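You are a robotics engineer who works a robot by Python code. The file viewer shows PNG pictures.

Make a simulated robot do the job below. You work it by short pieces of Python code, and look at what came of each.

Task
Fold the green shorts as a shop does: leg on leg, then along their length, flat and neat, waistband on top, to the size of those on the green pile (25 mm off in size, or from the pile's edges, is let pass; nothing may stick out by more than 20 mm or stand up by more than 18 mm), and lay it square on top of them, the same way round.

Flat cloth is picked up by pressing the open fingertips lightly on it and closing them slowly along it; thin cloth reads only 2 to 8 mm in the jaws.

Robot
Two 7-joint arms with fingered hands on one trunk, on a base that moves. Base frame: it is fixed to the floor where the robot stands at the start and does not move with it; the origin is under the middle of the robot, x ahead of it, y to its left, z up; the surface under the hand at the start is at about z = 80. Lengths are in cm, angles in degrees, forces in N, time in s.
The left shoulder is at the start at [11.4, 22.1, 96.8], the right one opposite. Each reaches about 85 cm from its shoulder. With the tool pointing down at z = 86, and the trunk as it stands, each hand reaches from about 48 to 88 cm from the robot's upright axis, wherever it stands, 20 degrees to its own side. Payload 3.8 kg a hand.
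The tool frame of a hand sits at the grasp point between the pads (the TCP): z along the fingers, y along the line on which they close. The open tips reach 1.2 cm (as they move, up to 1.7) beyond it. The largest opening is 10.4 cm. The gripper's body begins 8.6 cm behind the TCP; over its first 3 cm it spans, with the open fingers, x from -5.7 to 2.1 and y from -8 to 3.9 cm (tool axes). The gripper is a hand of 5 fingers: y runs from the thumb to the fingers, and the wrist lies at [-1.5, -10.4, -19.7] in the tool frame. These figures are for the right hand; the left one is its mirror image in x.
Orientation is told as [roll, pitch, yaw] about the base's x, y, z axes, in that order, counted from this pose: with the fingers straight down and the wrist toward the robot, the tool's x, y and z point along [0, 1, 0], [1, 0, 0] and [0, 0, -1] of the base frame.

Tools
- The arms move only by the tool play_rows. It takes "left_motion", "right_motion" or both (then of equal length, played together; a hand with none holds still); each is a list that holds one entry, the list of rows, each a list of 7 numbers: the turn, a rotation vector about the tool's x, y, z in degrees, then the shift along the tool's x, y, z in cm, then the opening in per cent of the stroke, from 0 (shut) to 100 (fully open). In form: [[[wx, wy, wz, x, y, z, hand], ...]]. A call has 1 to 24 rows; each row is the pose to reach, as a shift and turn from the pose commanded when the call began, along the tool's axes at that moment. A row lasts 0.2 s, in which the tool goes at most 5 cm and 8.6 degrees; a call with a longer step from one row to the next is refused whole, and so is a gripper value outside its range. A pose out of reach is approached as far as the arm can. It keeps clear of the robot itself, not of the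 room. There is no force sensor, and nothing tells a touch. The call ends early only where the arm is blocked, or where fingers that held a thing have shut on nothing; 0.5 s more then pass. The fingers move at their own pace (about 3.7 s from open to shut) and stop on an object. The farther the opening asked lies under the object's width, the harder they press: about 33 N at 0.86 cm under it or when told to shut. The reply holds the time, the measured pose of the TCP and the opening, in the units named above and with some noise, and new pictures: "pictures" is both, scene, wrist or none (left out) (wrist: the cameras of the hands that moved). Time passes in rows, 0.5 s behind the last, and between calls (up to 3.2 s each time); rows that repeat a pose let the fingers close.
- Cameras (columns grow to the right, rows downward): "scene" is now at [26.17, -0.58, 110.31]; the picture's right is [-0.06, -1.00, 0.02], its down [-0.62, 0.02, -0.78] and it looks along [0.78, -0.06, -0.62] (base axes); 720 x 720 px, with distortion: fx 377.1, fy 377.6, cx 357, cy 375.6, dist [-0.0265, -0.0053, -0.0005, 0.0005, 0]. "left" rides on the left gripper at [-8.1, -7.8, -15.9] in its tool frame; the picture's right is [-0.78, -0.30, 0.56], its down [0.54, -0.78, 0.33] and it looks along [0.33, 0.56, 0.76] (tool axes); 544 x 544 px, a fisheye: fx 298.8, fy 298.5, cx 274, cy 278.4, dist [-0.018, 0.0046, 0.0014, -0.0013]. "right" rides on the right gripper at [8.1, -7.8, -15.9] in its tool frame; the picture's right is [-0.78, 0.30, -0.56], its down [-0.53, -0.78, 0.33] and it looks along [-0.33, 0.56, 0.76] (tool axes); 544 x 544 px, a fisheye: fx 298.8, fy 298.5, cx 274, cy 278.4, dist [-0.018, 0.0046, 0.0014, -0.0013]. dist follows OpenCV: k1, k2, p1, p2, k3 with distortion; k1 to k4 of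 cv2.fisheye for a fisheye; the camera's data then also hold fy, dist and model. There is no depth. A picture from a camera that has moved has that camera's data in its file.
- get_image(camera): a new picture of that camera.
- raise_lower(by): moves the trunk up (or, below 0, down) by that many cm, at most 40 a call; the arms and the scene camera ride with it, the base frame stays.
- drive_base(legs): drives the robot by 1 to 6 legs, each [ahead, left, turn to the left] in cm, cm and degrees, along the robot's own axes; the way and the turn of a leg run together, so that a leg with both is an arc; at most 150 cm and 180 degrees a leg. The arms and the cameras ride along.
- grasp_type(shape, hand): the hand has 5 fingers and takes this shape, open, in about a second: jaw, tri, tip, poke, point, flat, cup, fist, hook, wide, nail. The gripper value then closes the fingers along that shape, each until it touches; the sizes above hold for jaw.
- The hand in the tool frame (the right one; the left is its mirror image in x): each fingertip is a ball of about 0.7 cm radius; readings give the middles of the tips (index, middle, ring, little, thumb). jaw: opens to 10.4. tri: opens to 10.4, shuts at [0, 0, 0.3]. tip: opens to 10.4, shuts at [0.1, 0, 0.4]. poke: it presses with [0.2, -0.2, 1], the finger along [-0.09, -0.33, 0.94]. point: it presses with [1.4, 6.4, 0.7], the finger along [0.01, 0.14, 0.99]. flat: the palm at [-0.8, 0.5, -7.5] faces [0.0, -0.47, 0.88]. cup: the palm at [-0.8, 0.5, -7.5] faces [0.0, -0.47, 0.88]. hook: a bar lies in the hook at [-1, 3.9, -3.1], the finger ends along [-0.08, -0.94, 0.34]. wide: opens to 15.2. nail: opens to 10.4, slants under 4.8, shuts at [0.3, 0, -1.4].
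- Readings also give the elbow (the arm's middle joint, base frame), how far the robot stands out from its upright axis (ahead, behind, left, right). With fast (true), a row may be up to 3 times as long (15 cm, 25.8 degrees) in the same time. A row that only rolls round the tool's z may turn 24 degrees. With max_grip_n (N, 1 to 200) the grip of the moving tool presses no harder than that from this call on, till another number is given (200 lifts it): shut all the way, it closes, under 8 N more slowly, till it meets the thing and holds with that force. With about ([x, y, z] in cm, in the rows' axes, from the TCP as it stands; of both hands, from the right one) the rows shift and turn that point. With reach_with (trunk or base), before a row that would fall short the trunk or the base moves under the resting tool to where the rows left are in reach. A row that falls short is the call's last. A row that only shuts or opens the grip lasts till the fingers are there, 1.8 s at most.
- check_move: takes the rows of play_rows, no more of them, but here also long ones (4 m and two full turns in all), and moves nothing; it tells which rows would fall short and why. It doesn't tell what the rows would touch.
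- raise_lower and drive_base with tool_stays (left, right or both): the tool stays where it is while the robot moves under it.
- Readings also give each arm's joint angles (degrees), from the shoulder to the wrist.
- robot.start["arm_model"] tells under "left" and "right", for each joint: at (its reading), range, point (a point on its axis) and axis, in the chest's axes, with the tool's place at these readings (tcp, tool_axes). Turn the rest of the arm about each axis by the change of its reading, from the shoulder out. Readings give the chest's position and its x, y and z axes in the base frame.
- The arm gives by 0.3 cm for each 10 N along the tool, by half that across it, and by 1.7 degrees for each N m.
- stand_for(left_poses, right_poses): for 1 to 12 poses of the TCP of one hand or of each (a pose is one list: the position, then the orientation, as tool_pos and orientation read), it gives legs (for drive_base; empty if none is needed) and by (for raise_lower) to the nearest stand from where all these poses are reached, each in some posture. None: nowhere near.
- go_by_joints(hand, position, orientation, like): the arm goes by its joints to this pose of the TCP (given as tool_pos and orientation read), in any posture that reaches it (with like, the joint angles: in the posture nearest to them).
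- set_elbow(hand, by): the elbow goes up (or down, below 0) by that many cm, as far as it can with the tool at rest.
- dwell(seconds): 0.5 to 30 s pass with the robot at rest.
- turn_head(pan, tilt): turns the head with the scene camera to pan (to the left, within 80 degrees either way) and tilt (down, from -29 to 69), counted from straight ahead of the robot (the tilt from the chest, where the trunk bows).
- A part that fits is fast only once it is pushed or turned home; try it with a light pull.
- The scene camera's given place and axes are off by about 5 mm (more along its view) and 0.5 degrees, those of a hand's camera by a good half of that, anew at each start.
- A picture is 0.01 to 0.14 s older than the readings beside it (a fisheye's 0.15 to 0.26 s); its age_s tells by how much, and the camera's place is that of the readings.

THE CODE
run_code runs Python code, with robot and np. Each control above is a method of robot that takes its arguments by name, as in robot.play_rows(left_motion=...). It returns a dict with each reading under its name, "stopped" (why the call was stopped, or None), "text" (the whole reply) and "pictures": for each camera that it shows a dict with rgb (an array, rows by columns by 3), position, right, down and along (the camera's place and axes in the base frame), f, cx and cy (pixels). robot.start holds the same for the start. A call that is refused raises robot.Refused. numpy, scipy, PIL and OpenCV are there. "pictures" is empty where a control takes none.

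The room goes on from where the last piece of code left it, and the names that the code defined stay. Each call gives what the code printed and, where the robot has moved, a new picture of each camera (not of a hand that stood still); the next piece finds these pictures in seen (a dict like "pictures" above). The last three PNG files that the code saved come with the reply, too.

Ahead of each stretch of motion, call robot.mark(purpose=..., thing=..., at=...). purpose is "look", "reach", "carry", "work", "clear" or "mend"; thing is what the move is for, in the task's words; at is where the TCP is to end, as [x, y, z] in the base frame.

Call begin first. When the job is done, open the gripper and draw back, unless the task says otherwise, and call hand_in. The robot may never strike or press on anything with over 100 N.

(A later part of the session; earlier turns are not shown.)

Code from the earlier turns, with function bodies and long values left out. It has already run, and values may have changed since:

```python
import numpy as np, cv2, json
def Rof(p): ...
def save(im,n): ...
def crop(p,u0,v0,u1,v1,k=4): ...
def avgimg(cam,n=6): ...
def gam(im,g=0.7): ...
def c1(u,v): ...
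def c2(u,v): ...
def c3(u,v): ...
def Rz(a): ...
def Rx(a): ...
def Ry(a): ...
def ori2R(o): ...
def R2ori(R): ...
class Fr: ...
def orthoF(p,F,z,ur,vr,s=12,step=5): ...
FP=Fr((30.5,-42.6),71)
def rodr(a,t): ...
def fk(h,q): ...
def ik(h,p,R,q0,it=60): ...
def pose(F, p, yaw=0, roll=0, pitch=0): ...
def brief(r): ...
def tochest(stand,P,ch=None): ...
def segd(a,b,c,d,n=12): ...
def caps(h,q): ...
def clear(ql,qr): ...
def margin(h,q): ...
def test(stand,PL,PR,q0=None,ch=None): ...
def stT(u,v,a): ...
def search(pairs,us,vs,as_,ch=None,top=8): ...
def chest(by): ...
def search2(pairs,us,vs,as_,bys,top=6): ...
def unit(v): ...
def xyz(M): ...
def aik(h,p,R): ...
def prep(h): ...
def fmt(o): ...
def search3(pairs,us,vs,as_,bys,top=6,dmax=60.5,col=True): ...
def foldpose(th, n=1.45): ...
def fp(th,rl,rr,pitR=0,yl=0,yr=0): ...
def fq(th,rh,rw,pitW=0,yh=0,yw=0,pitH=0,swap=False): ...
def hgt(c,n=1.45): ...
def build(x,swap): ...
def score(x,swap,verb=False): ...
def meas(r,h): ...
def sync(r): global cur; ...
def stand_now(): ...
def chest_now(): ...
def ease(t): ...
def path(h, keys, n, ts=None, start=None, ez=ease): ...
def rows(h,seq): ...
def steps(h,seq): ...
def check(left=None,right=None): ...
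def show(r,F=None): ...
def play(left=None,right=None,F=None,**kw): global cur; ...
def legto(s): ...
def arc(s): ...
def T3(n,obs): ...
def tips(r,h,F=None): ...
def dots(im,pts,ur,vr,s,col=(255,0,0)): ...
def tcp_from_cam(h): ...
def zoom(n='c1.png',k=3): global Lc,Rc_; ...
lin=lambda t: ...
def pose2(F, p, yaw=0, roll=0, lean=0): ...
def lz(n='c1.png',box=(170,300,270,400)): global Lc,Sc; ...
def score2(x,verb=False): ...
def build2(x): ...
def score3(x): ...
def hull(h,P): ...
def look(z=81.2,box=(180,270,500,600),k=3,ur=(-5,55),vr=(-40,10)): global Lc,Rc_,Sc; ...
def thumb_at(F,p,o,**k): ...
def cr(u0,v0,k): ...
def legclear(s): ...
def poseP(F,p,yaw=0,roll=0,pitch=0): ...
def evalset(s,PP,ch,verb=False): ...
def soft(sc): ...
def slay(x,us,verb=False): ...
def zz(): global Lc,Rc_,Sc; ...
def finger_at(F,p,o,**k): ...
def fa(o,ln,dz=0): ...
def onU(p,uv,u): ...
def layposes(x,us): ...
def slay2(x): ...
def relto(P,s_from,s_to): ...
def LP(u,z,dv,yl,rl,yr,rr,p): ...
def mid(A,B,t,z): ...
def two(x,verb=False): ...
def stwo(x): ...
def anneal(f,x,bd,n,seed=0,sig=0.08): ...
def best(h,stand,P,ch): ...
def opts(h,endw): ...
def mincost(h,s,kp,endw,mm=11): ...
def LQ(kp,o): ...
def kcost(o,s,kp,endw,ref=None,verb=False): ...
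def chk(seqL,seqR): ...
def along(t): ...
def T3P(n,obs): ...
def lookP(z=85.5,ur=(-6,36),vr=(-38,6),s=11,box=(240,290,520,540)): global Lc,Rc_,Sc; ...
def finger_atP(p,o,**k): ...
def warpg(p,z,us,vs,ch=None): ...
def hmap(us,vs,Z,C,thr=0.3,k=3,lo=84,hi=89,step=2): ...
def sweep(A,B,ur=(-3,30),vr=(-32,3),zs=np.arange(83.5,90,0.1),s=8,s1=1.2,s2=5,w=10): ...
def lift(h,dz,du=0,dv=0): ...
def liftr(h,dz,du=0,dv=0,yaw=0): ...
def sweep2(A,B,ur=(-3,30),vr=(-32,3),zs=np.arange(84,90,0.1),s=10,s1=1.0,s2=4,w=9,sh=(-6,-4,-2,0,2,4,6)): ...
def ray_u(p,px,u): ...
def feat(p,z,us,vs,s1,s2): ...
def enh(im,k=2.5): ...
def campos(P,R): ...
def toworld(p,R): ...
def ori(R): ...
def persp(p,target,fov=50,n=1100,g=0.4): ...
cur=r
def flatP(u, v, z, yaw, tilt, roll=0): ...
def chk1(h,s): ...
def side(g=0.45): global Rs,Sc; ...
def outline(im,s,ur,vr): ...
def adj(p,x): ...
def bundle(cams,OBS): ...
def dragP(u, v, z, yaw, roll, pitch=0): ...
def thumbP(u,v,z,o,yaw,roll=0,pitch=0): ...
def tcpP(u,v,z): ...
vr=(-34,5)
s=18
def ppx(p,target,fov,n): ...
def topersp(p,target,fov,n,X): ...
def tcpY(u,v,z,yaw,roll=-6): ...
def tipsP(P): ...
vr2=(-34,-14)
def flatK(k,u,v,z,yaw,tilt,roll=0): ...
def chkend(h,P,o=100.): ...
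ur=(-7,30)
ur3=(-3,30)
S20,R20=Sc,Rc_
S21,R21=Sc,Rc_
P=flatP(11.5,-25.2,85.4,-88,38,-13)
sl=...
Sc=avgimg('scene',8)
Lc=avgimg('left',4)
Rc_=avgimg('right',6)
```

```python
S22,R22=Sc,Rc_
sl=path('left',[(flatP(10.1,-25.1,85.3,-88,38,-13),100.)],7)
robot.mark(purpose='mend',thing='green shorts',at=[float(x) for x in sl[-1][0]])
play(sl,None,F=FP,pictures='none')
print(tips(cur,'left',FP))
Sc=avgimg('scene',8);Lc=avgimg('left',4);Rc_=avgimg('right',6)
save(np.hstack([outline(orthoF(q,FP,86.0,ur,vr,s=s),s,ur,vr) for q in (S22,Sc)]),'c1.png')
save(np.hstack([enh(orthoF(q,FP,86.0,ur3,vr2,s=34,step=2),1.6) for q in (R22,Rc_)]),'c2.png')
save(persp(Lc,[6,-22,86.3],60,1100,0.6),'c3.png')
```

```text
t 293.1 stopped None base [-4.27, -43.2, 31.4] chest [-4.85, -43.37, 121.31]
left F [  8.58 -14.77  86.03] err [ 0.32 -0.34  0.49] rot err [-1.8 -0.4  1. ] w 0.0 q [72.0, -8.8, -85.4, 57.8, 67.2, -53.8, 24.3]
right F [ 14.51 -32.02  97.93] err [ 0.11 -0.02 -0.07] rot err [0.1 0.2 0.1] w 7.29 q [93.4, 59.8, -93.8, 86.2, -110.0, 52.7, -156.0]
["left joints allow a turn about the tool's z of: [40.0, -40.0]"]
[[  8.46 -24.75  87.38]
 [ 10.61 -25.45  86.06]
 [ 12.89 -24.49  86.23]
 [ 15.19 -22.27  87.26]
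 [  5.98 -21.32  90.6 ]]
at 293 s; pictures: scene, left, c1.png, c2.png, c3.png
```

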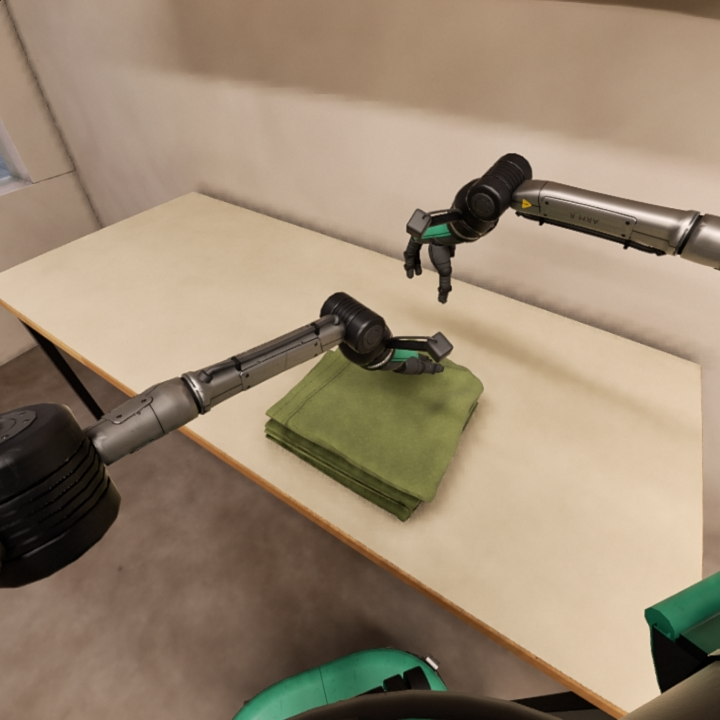

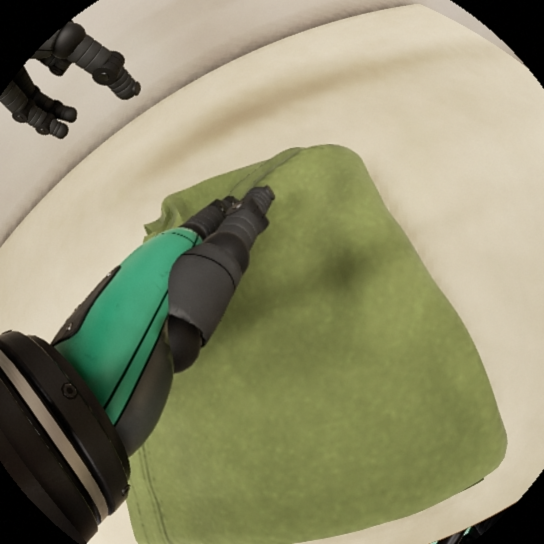

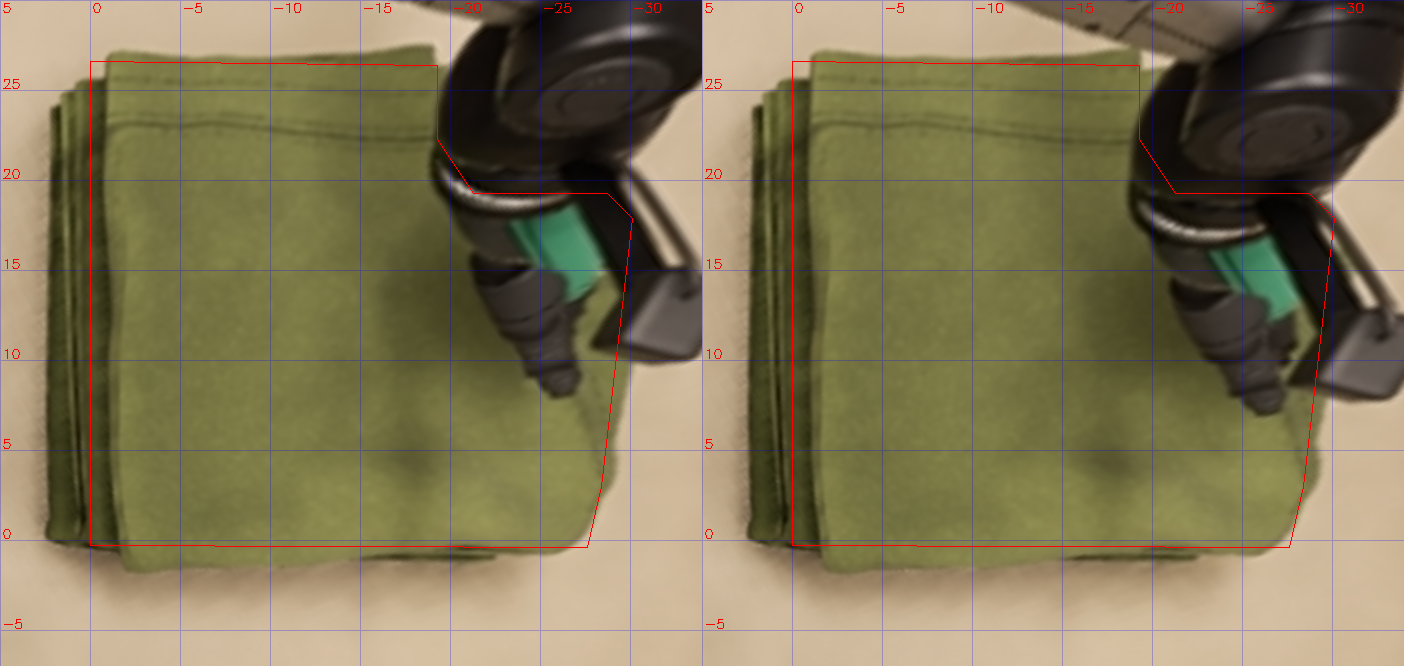

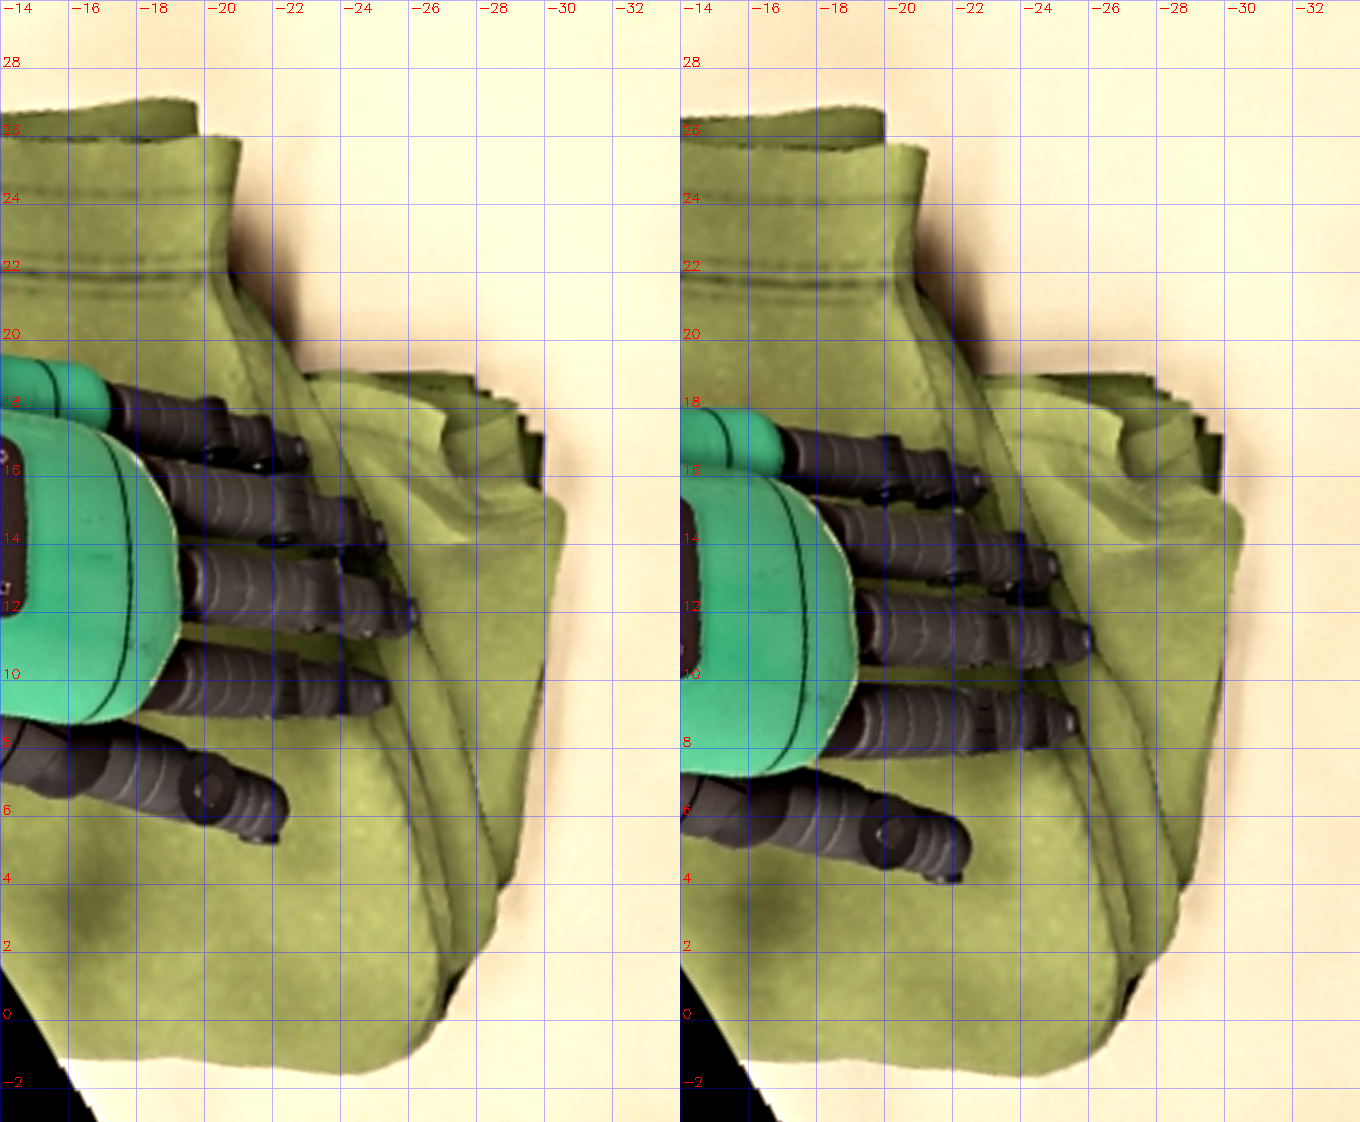

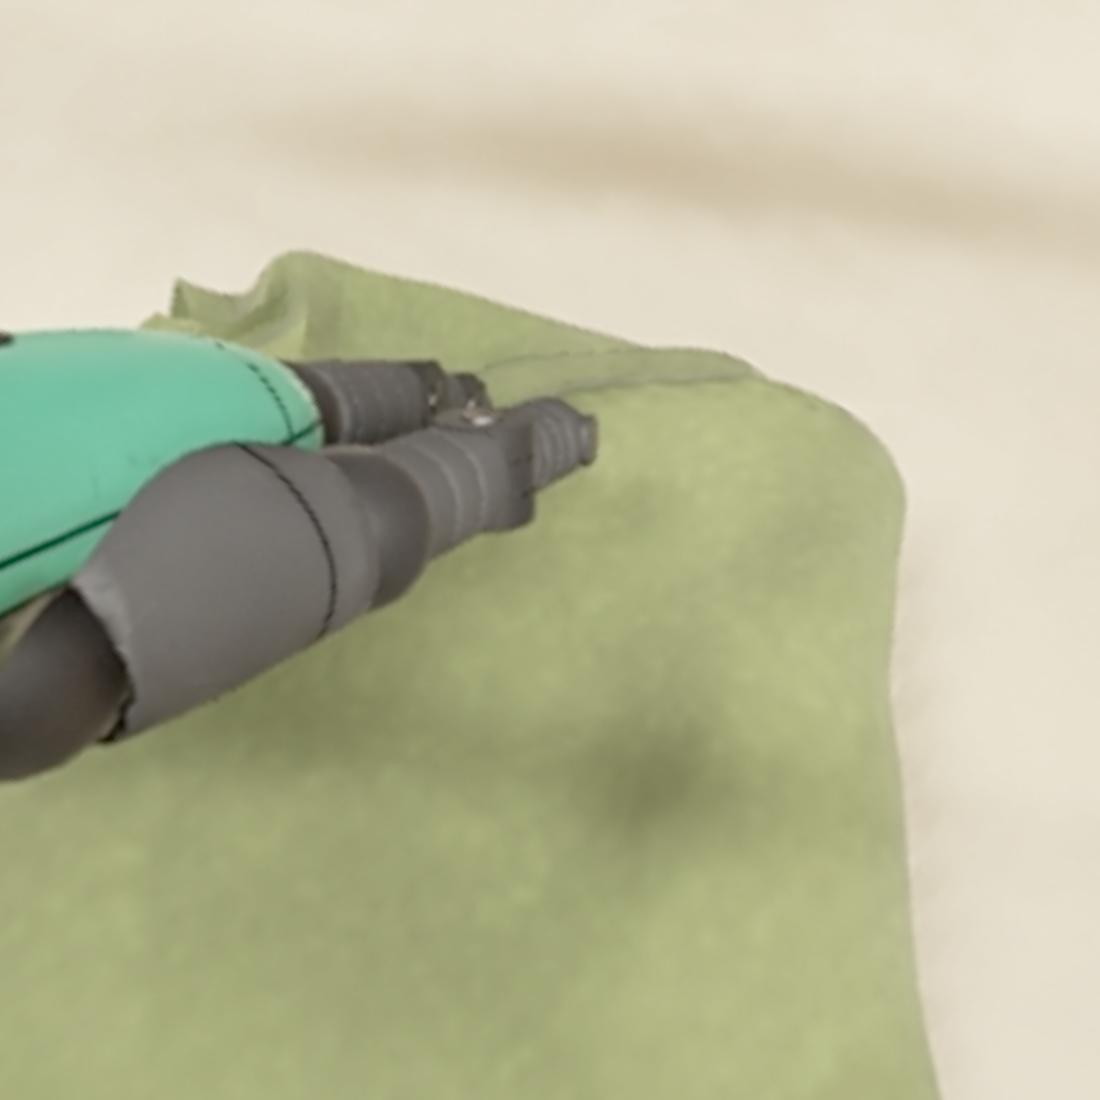

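```python
S23,R23=Sc,Rc_
sl=path('left',[(flatP(9.5,-24.95,85.3,-88,38,-13),100.)],4)
robot.mark(purpose='mend',thing='green shorts',at=[float(x) for x in sl[-1][0]])
play(sl,None,F=FP,pictures='none')
print(tips(cur,'left',FP))
Sc=avgimg('scene',8);Lc=avgimg('left',4);Rc_=avgimg('right',6)
save(np.hstack([outline(orthoF(q,FP,86.0,ur,vr,s=s),s,ur,vr) for q in (S23,Sc)]),'c1.png')
save(np.hstack([enh(orthoF(q,FP,86.0,ur3,vr2,s=34,step=2),1.6) for q in (R23,Rc_)]),'c2.png')
save(np.hstack([enh(orthoF(q,FP,86.6,(-4,12),(-32,2),s=22,step=2),1.6) for q in (Lc,Sc)]),'c3.png')
print(FP.l(np.array(Lc['position'])))
```

```text
t 294.4 stopped None base [-4.27, -43.2, 31.4] chest [-4.81, -43.37, 121.31]
left F [  7.98 -14.65  86.02] err [ 0.33 -0.36  0.48] rot err [-1.8 -0.4  1. ] w 0.0 q [71.9, -8.8, -85.6, 58.8, 66.5, -54.0, 25.5]
right F [ 14.51 -32.05  97.92] err [ 0.11 -0.05 -0.08] rot err [0.2 0.1 0.1] w 7.29 q [93.4, 59.8, -93.8, 86.2, -110.0, 52.7, -156.0]
["left joints allow a turn about the tool's z of: [40.0, -40.0]"]
[[  7.87 -24.62  87.37]
 [  9.89 -25.29  86.07]
 [ 12.11 -24.35  86.31]
 [ 14.6  -22.15  87.25]
 [  5.39 -21.2   90.59]]
[  3.32668282  -9.59995736 104.28      ]
at 294 s; pictures: scene, left, c1.png, c2.png, c3.png
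```

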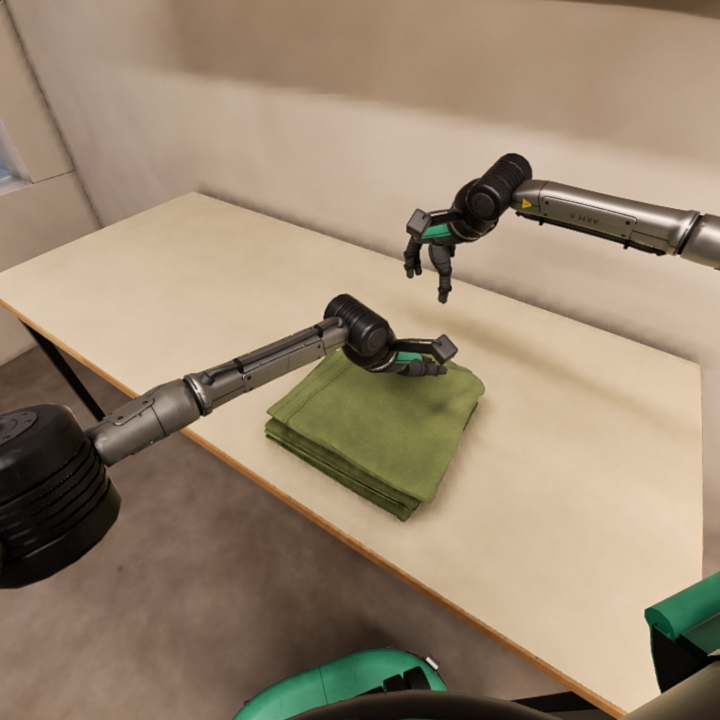

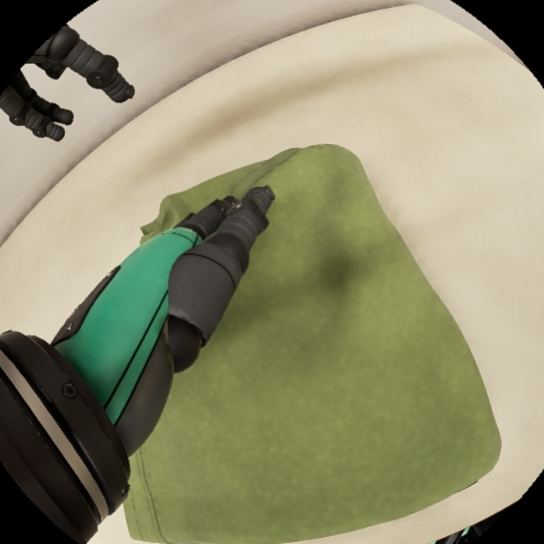

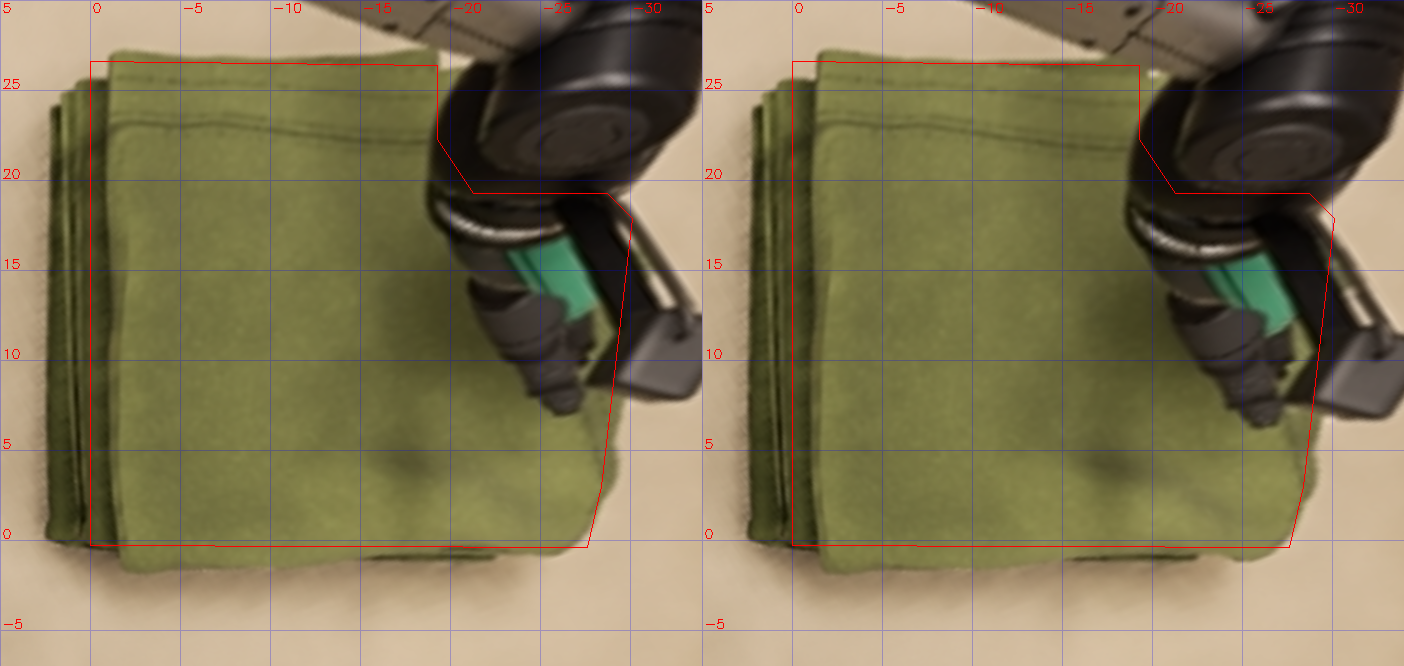

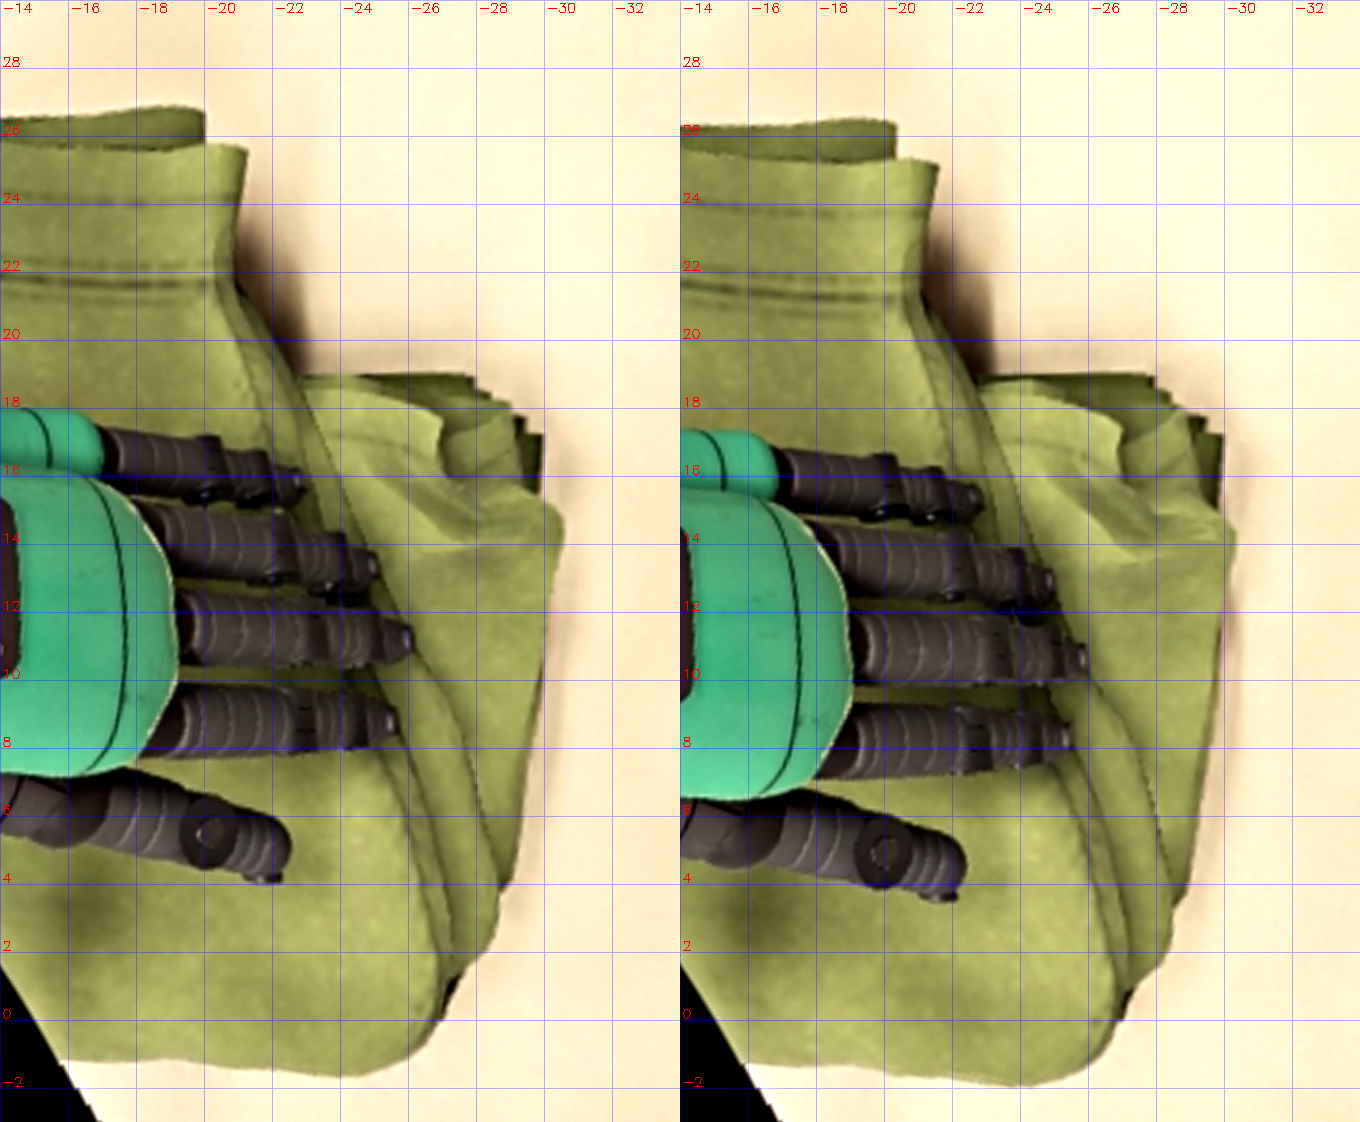

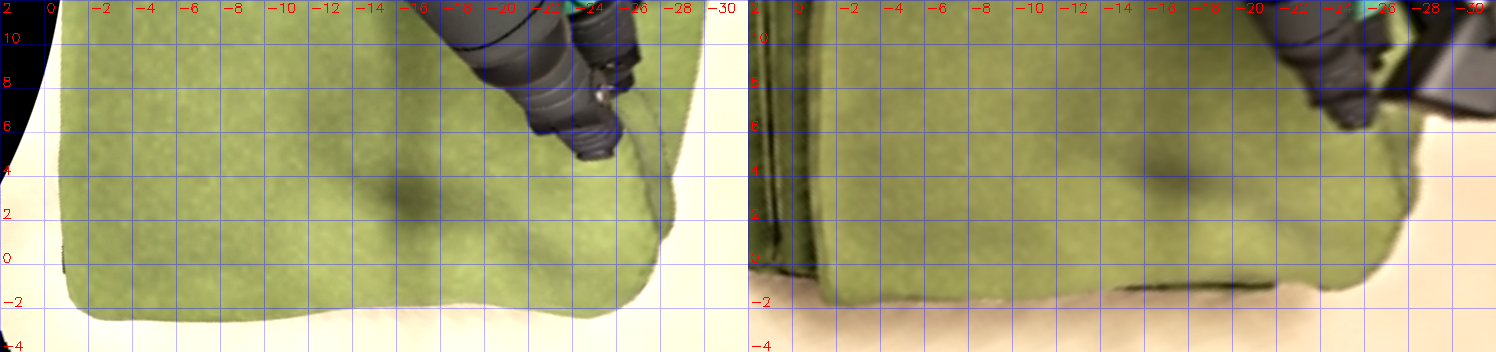

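```python
S24,R24=Sc,Rc_
yw,tl,rl=-72,24,8
P0=flatP(16.0,-25.7,86.45,yw,tl,rl);P1_=flatP(17.0,-29.3,86.3,yw,tl,rl);P2=flatP(17.1,-29.3,84.9,yw,tl,rl)
print(tipsP(P0),tipsP(P2))
sl=path('left',[(flatP(10.1,-25.1,86.6,-88,38,-13),100.),(flatP(11.5,-25.1,89.2,-85,34,-8),100.),(flatP(15.5,-25.0,88.6,-74,25,6),100.),(P0,100.)],14,ts=[.18,.42,.76,1])
print(chk1('left',sl),FP.l(P2[0]+P2[1]@[1.5,-10.4,-19.7]).round(1),FP.l(P2[0]+P2[1]@[-8.1,-7.8,-15.9]).round(1))
print(chkend('left',P2))
```

```text
[[13.5, -25.5, 86.7], [16.0, -25.7, 86.4], [17.7, -24.3, 87.2], [18.9, -21.4, 88.6], [9.3, -22.6, 88.2]] [[14.6, -29.1, 85.2], [17.1, -29.3, 84.9], [18.8, -27.9, 85.7], [20.0, -25.0, 87.0], [10.4, -26.2, 86.6]]
['every row is in reach'] [  8.3  -8.8 101.1] [  0.7 -14.4  96.2]
['every row is in reach']
at 294 s; pictures: scene
```

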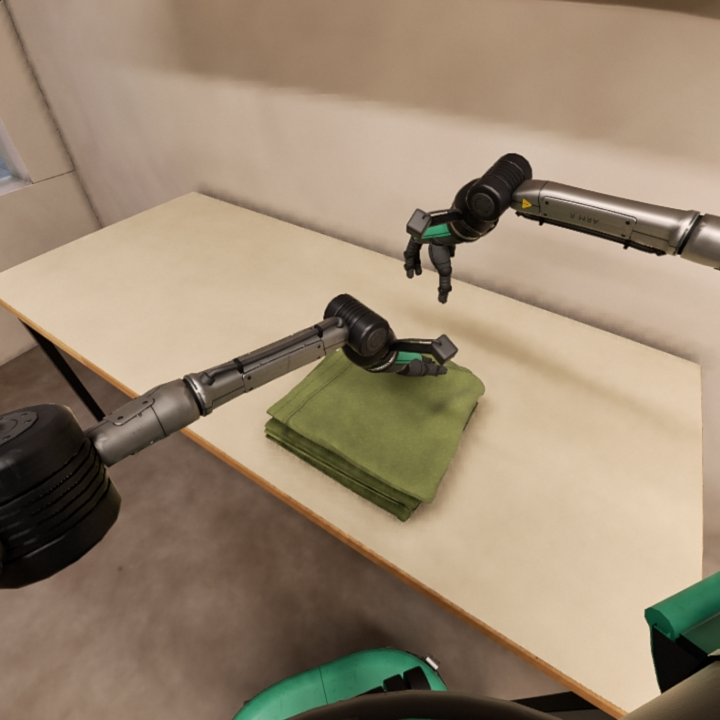

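```python
rl=5
P0=flatP(16.0,-25.7,86.45,yw,tl,rl);P1_=flatP(17.0,-29.3,86.3,yw,tl,rl);P2=flatP(17.1,-29.3,84.9,yw,tl,rl)
sl=path('left',[(flatP(10.1,-25.1,86.6,-88,38,-13),100.),(flatP(11.5,-25.1,89.2,-85,34,-8),100.),(flatP(15.4,-24.9,88.6,-74,25,4),100.),(P0,100.),(P1_,100.)],24,ts=[.13,.29,.5,.66,1])
print(chk1('left',sl))
robot.mark(purpose='work',thing='green shorts',at=[float(x) for x in P2[0]])
play(sl,None,F=FP,pictures='none')
print(tips(cur,'left',FP))
Rc_=avgimg('right',6);Lc=avgimg('left',4)
save(np.hstack([enh(orthoF(q,FP,86.0,ur3,vr2,s=34,step=2),1.6) for q in (R24,Rc_)]),'c1.png')
save(persp(Lc,[12,-26,86.3],70,1100,0.6),'c2.png')
```

```text
['every row is in reach']
t 299.5 stopped None base [-4.27, -43.2, 31.4] chest [-4.77, -43.44, 121.27]
left F [ 12.89 -19.71  83.65] err [-0.03 -0.05  0.09] rot err [ 0.1  0.  -0.2] w 0.0 q [68.8, -18.2, -88.9, 47.4, 32.4, -52.0, 47.5]
right F [ 14.45 -32.11  97.87] err [ 0.05 -0.11 -0.13] rot err [0.2 0.1 0.1] w 7.29 q [93.4, 59.8, -93.8, 86.2, -110.0, 52.7, -156.0]
["left joints allow a turn about the tool's z of: [40.0, -10.0]"]
[[ 14.49 -29.1   86.76]
 [ 16.88 -29.36  86.49]
 [ 18.71 -27.79  86.99]
 [ 20.08 -25.05  88.27]
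 [ 10.3  -26.2   88.32]]
at 300 s; pictures: scene, left, c1.png, c2.png
```

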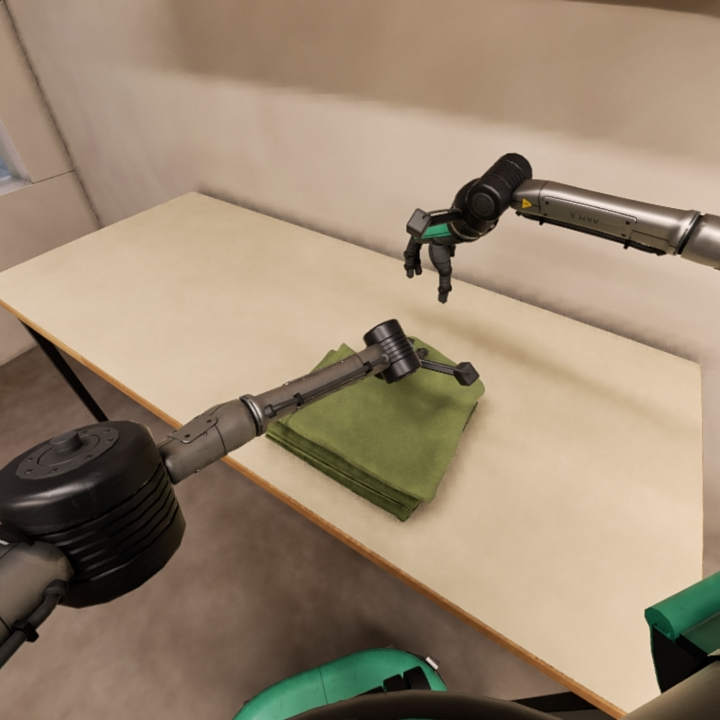

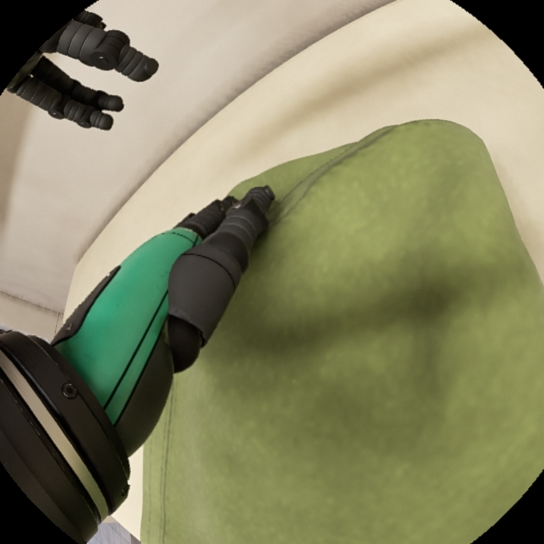

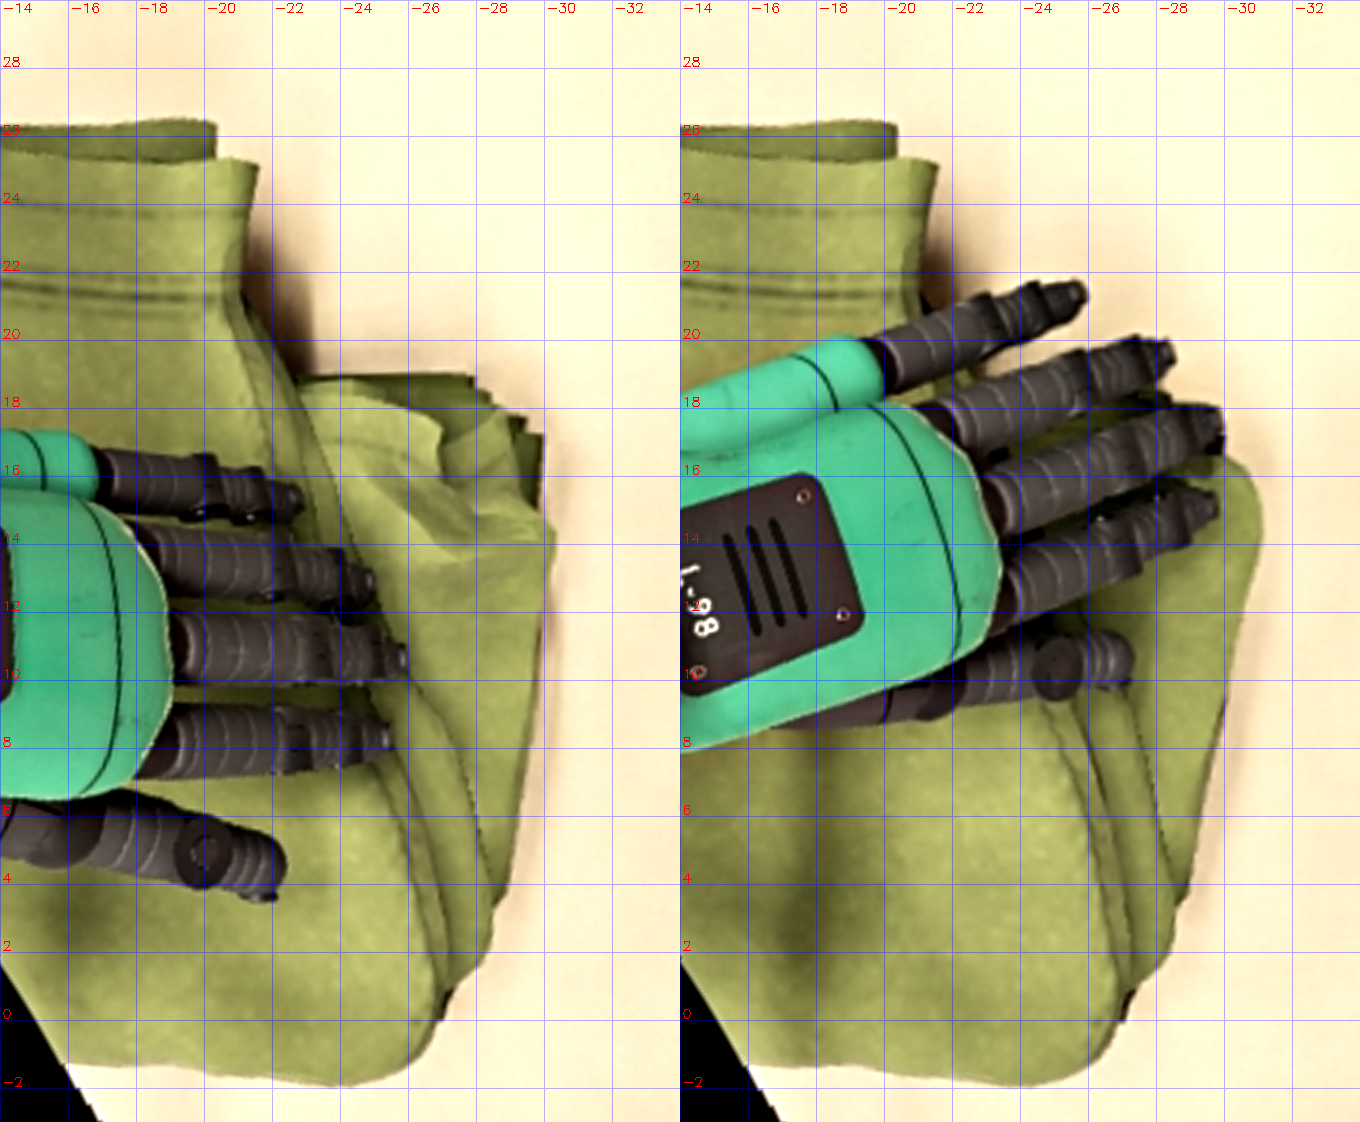

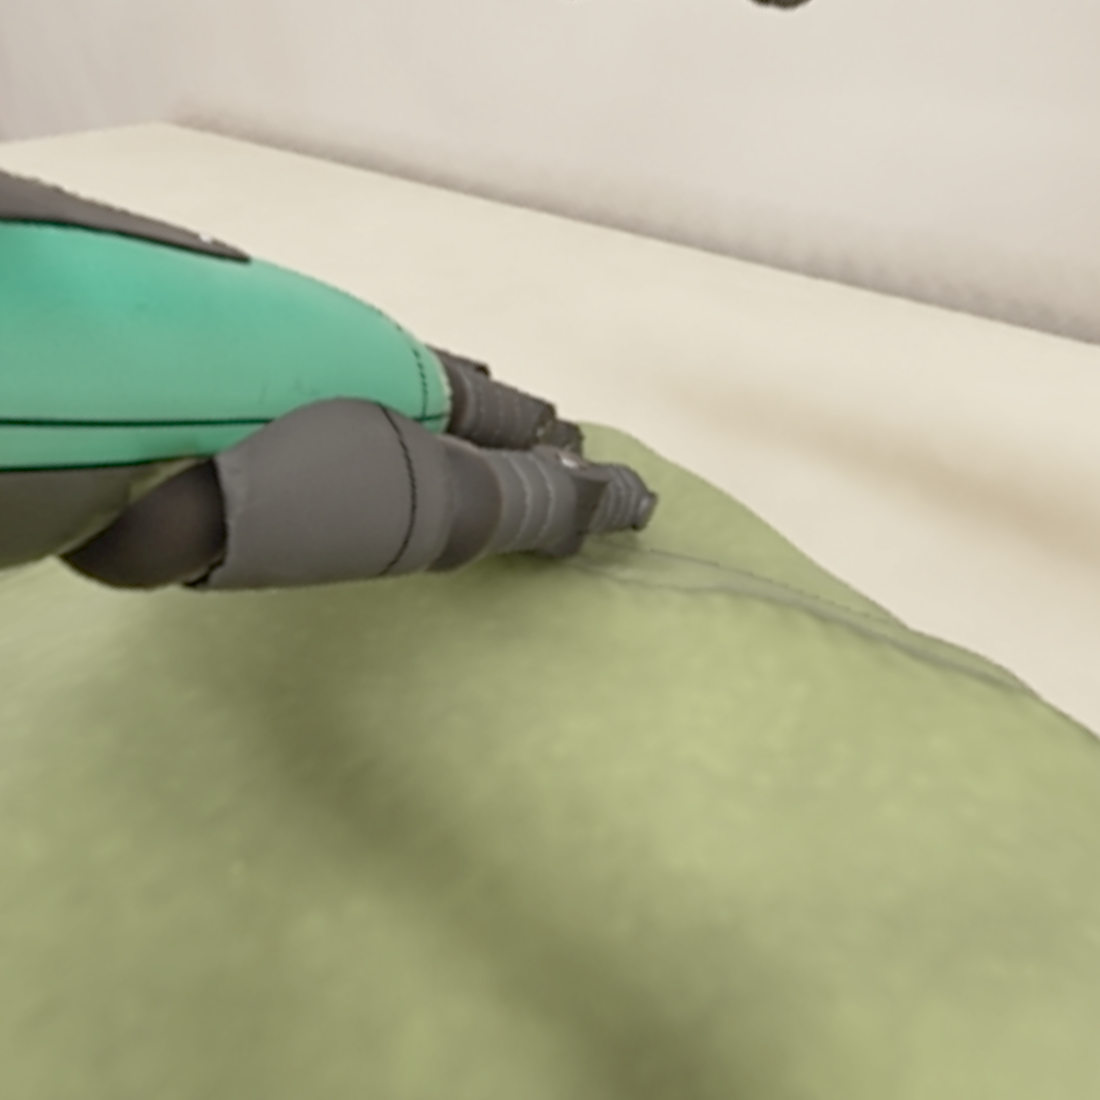

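```python
P2=flatP(16.9,-29.7,84.8,yw,20,6)
sl=path('left',[(P2,100.)],5);sl+=[sl[-1]]*4
print(chk1('left',sl))
robot.mark(purpose='work',thing='green shorts',at=[float(x) for x in P2[0]])
play(sl,None,F=FP,pictures='none')
print(tips(cur,'left',FP))
R25=Rc_
Rc_=avgimg('right',6);Lc=avgimg('left',4)
save(np.hstack([enh(orthoF(q,FP,86.0,ur3,vr2,s=34,step=2),1.6) for q in (R25,Rc_)]),'c1.png')
save(persp(Lc,[12,-26,86.3],70,1100,0.6),'c2.png')
```

```text
['every row is in reach']
t 301.8 stopped None base [-4.27, -43.2, 31.4] chest [-4.91, -43.42, 121.27]
left F [ 12.83 -20.45  81.88] err [-0.1  -0.2   0.56] rot err [-1.7 -0.3  0.2] w 0.0 q [66.1, -18.7, -91.9, 45.9, 22.9, -47.1, 55.6]
right F [ 14.45 -31.99  97.97] err [ 0.05  0.01 -0.03] rot err [0.1 0.1 0.1] w 7.29 q [93.4, 59.8, -93.8, 86.2, -110.0, 52.7, -156.0]
["left joints allow a turn about the tool's z of: [30.0, -10.0]"]
[[ 14.34 -29.6   85.88]
 [ 16.82 -29.85  85.82]
 [ 18.54 -28.13  86.2 ]
 [ 19.84 -25.27  87.28]
 [ 10.07 -26.51  87.  ]]
at 302 s; pictures: scene, left, c1.png, c2.png
```

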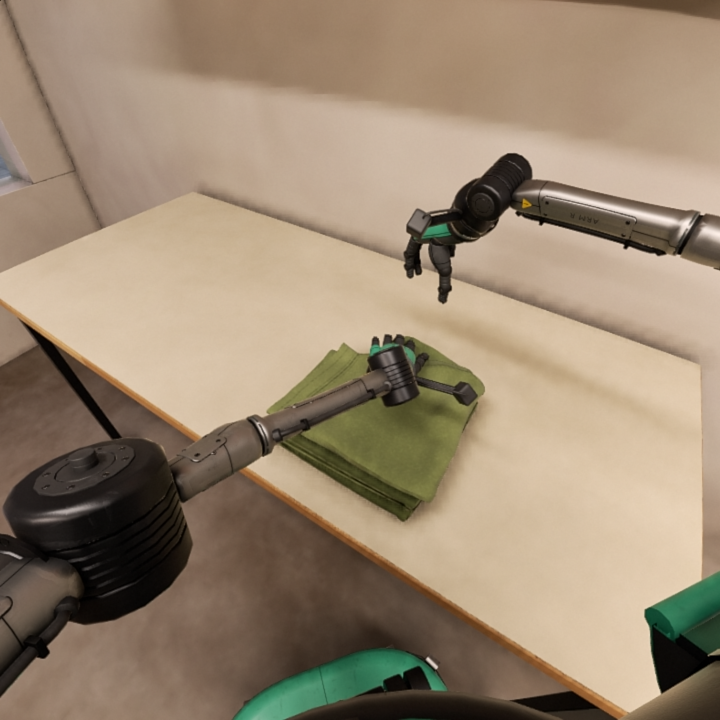

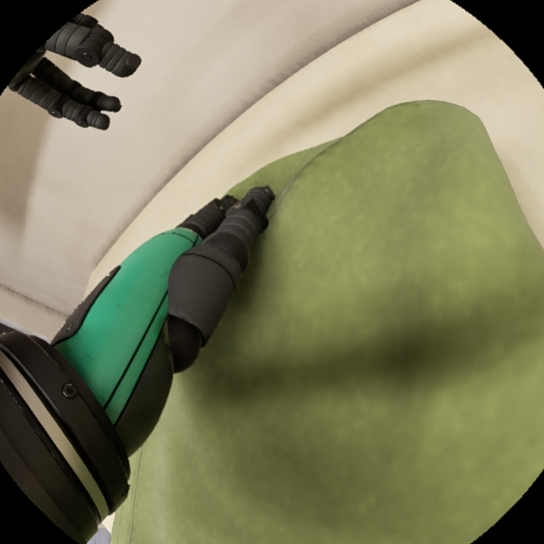

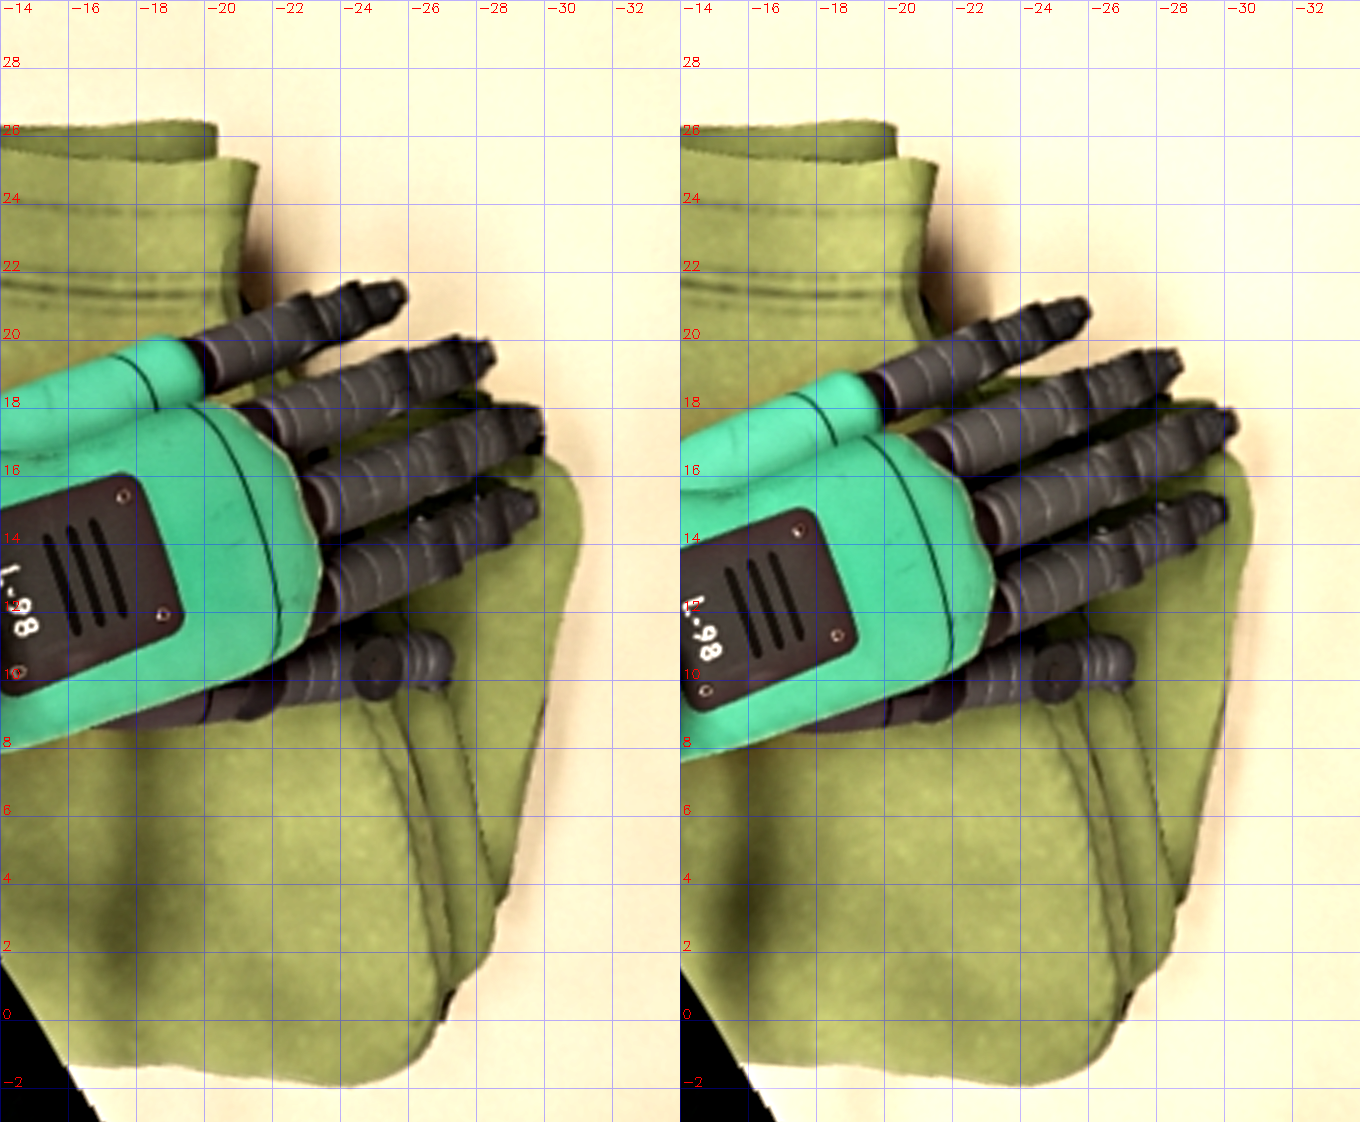

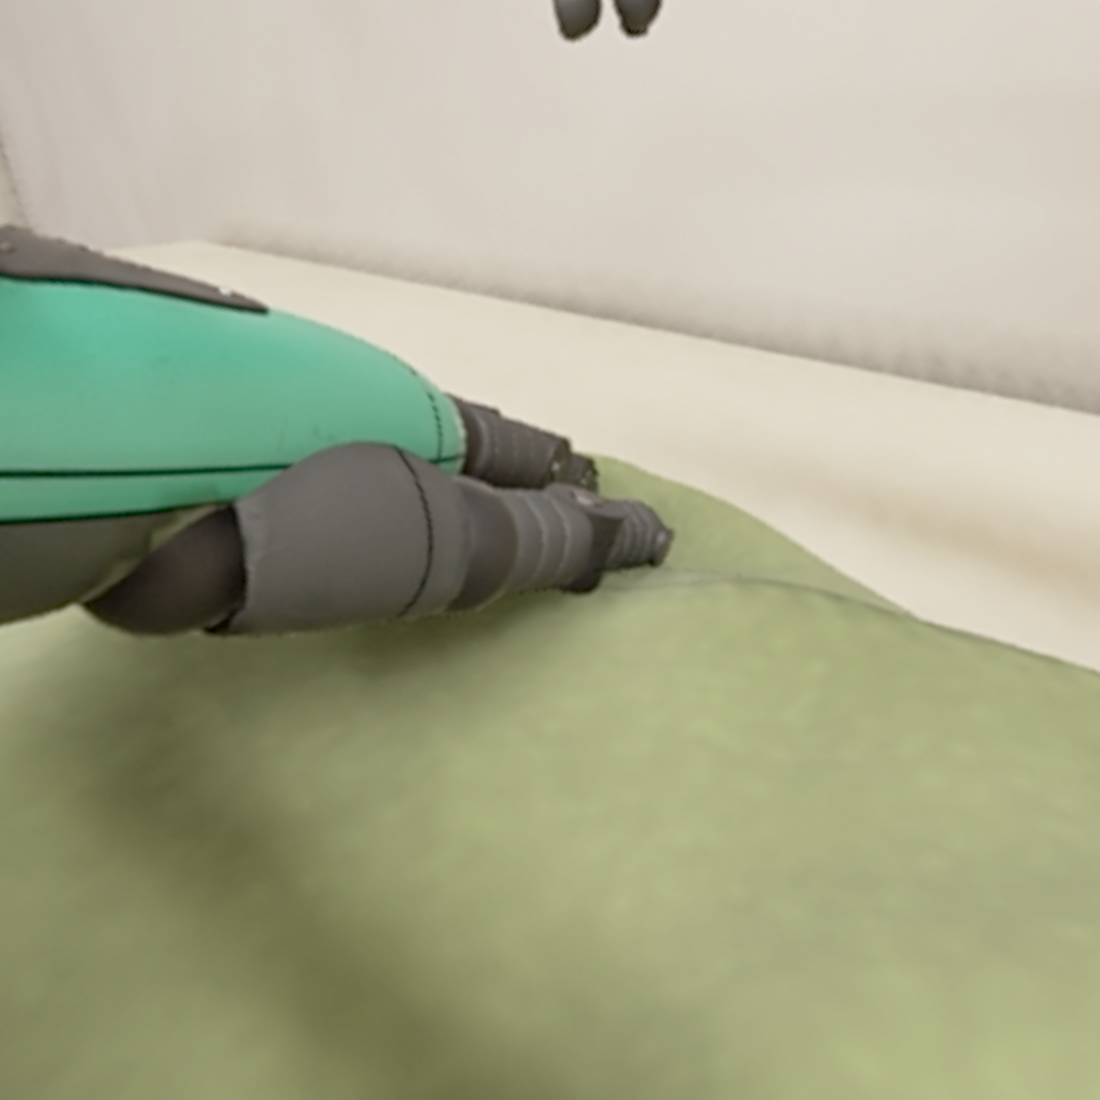

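```python
sl=path('left',[(flatP(17.0,-29.3,89.4,-73,19,5),100.),(flatP(19.6,-19,90.8,-80,16,2),100.),(flatP(22.0,-8.8,89,-88,14),100.),(flatP(22.2,-8.0,85.0,-88,14),100.)],20,ts=[.22,.48,.76,1])
print(chk1('left',sl),tipsP(sl[-1]))
robot.mark(purpose='mend',thing='green shorts',at=[float(x) for x in sl[-1][0]])
play(sl,None,F=FP,pictures='none')
print(tips(cur,'left',FP))
Sc=avgimg('scene',8);Lc=avgimg('left',4);Rc_=avgimg('right',6)
save(np.hstack([outline(orthoF(Sc,FP,86.0,ur,vr,s=28),28,ur,vr)[:1036],np.pad(enh(orthoF(Rc_,FP,86.0,ur,vr2,s=28,step=2),1.6),((0,0),(0,0),(0,0)))[:1036]]),'c1.png')
save(gam(crop(Sc,240,290,520,540,4),0.65),'c2.png')
save(persp(Lc,[8,-10,86.3],60,1200,0.6),'c3.png')
```

```text
['every row is in reach'] [[19.9, -7.0, 85.4], [22.2, -8.0, 85.0], [24.3, -7.1, 85.3], [26.5, -4.5, 85.9], [16.9, -2.7, 86.5]]
t 306.4 stopped None base [-4.27, -43.2, 31.4] chest [-4.88, -43.45, 121.29]
left F [20.74  1.65 81.04] err [-0.05 -0.12  0.47] rot err [-1.4 -0.2 -0. ] w 0.0 q [61.7, 38.9, -93.7, 105.8, 19.0, -30.7, 49.7]
right F [ 14.44 -32.01  97.94] err [ 0.04 -0.01 -0.06] rot err [0.1 0.  0.1] w 7.29 q [93.4, 59.8, -93.8, 86.1, -110.0, 52.7, -156.0]
["left joints allow a turn about the tool's z of: [40.0, -130.0]"]
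[[19.85 -7.07 86.13]
 [22.19 -8.2  86.01]
 [24.34 -7.13 86.1 ]
 [26.49 -4.5  86.58]
 [16.81 -2.73 87.03]]
at 307 s; pictures: scene, left, c1.png, c2.png, c3.png
```

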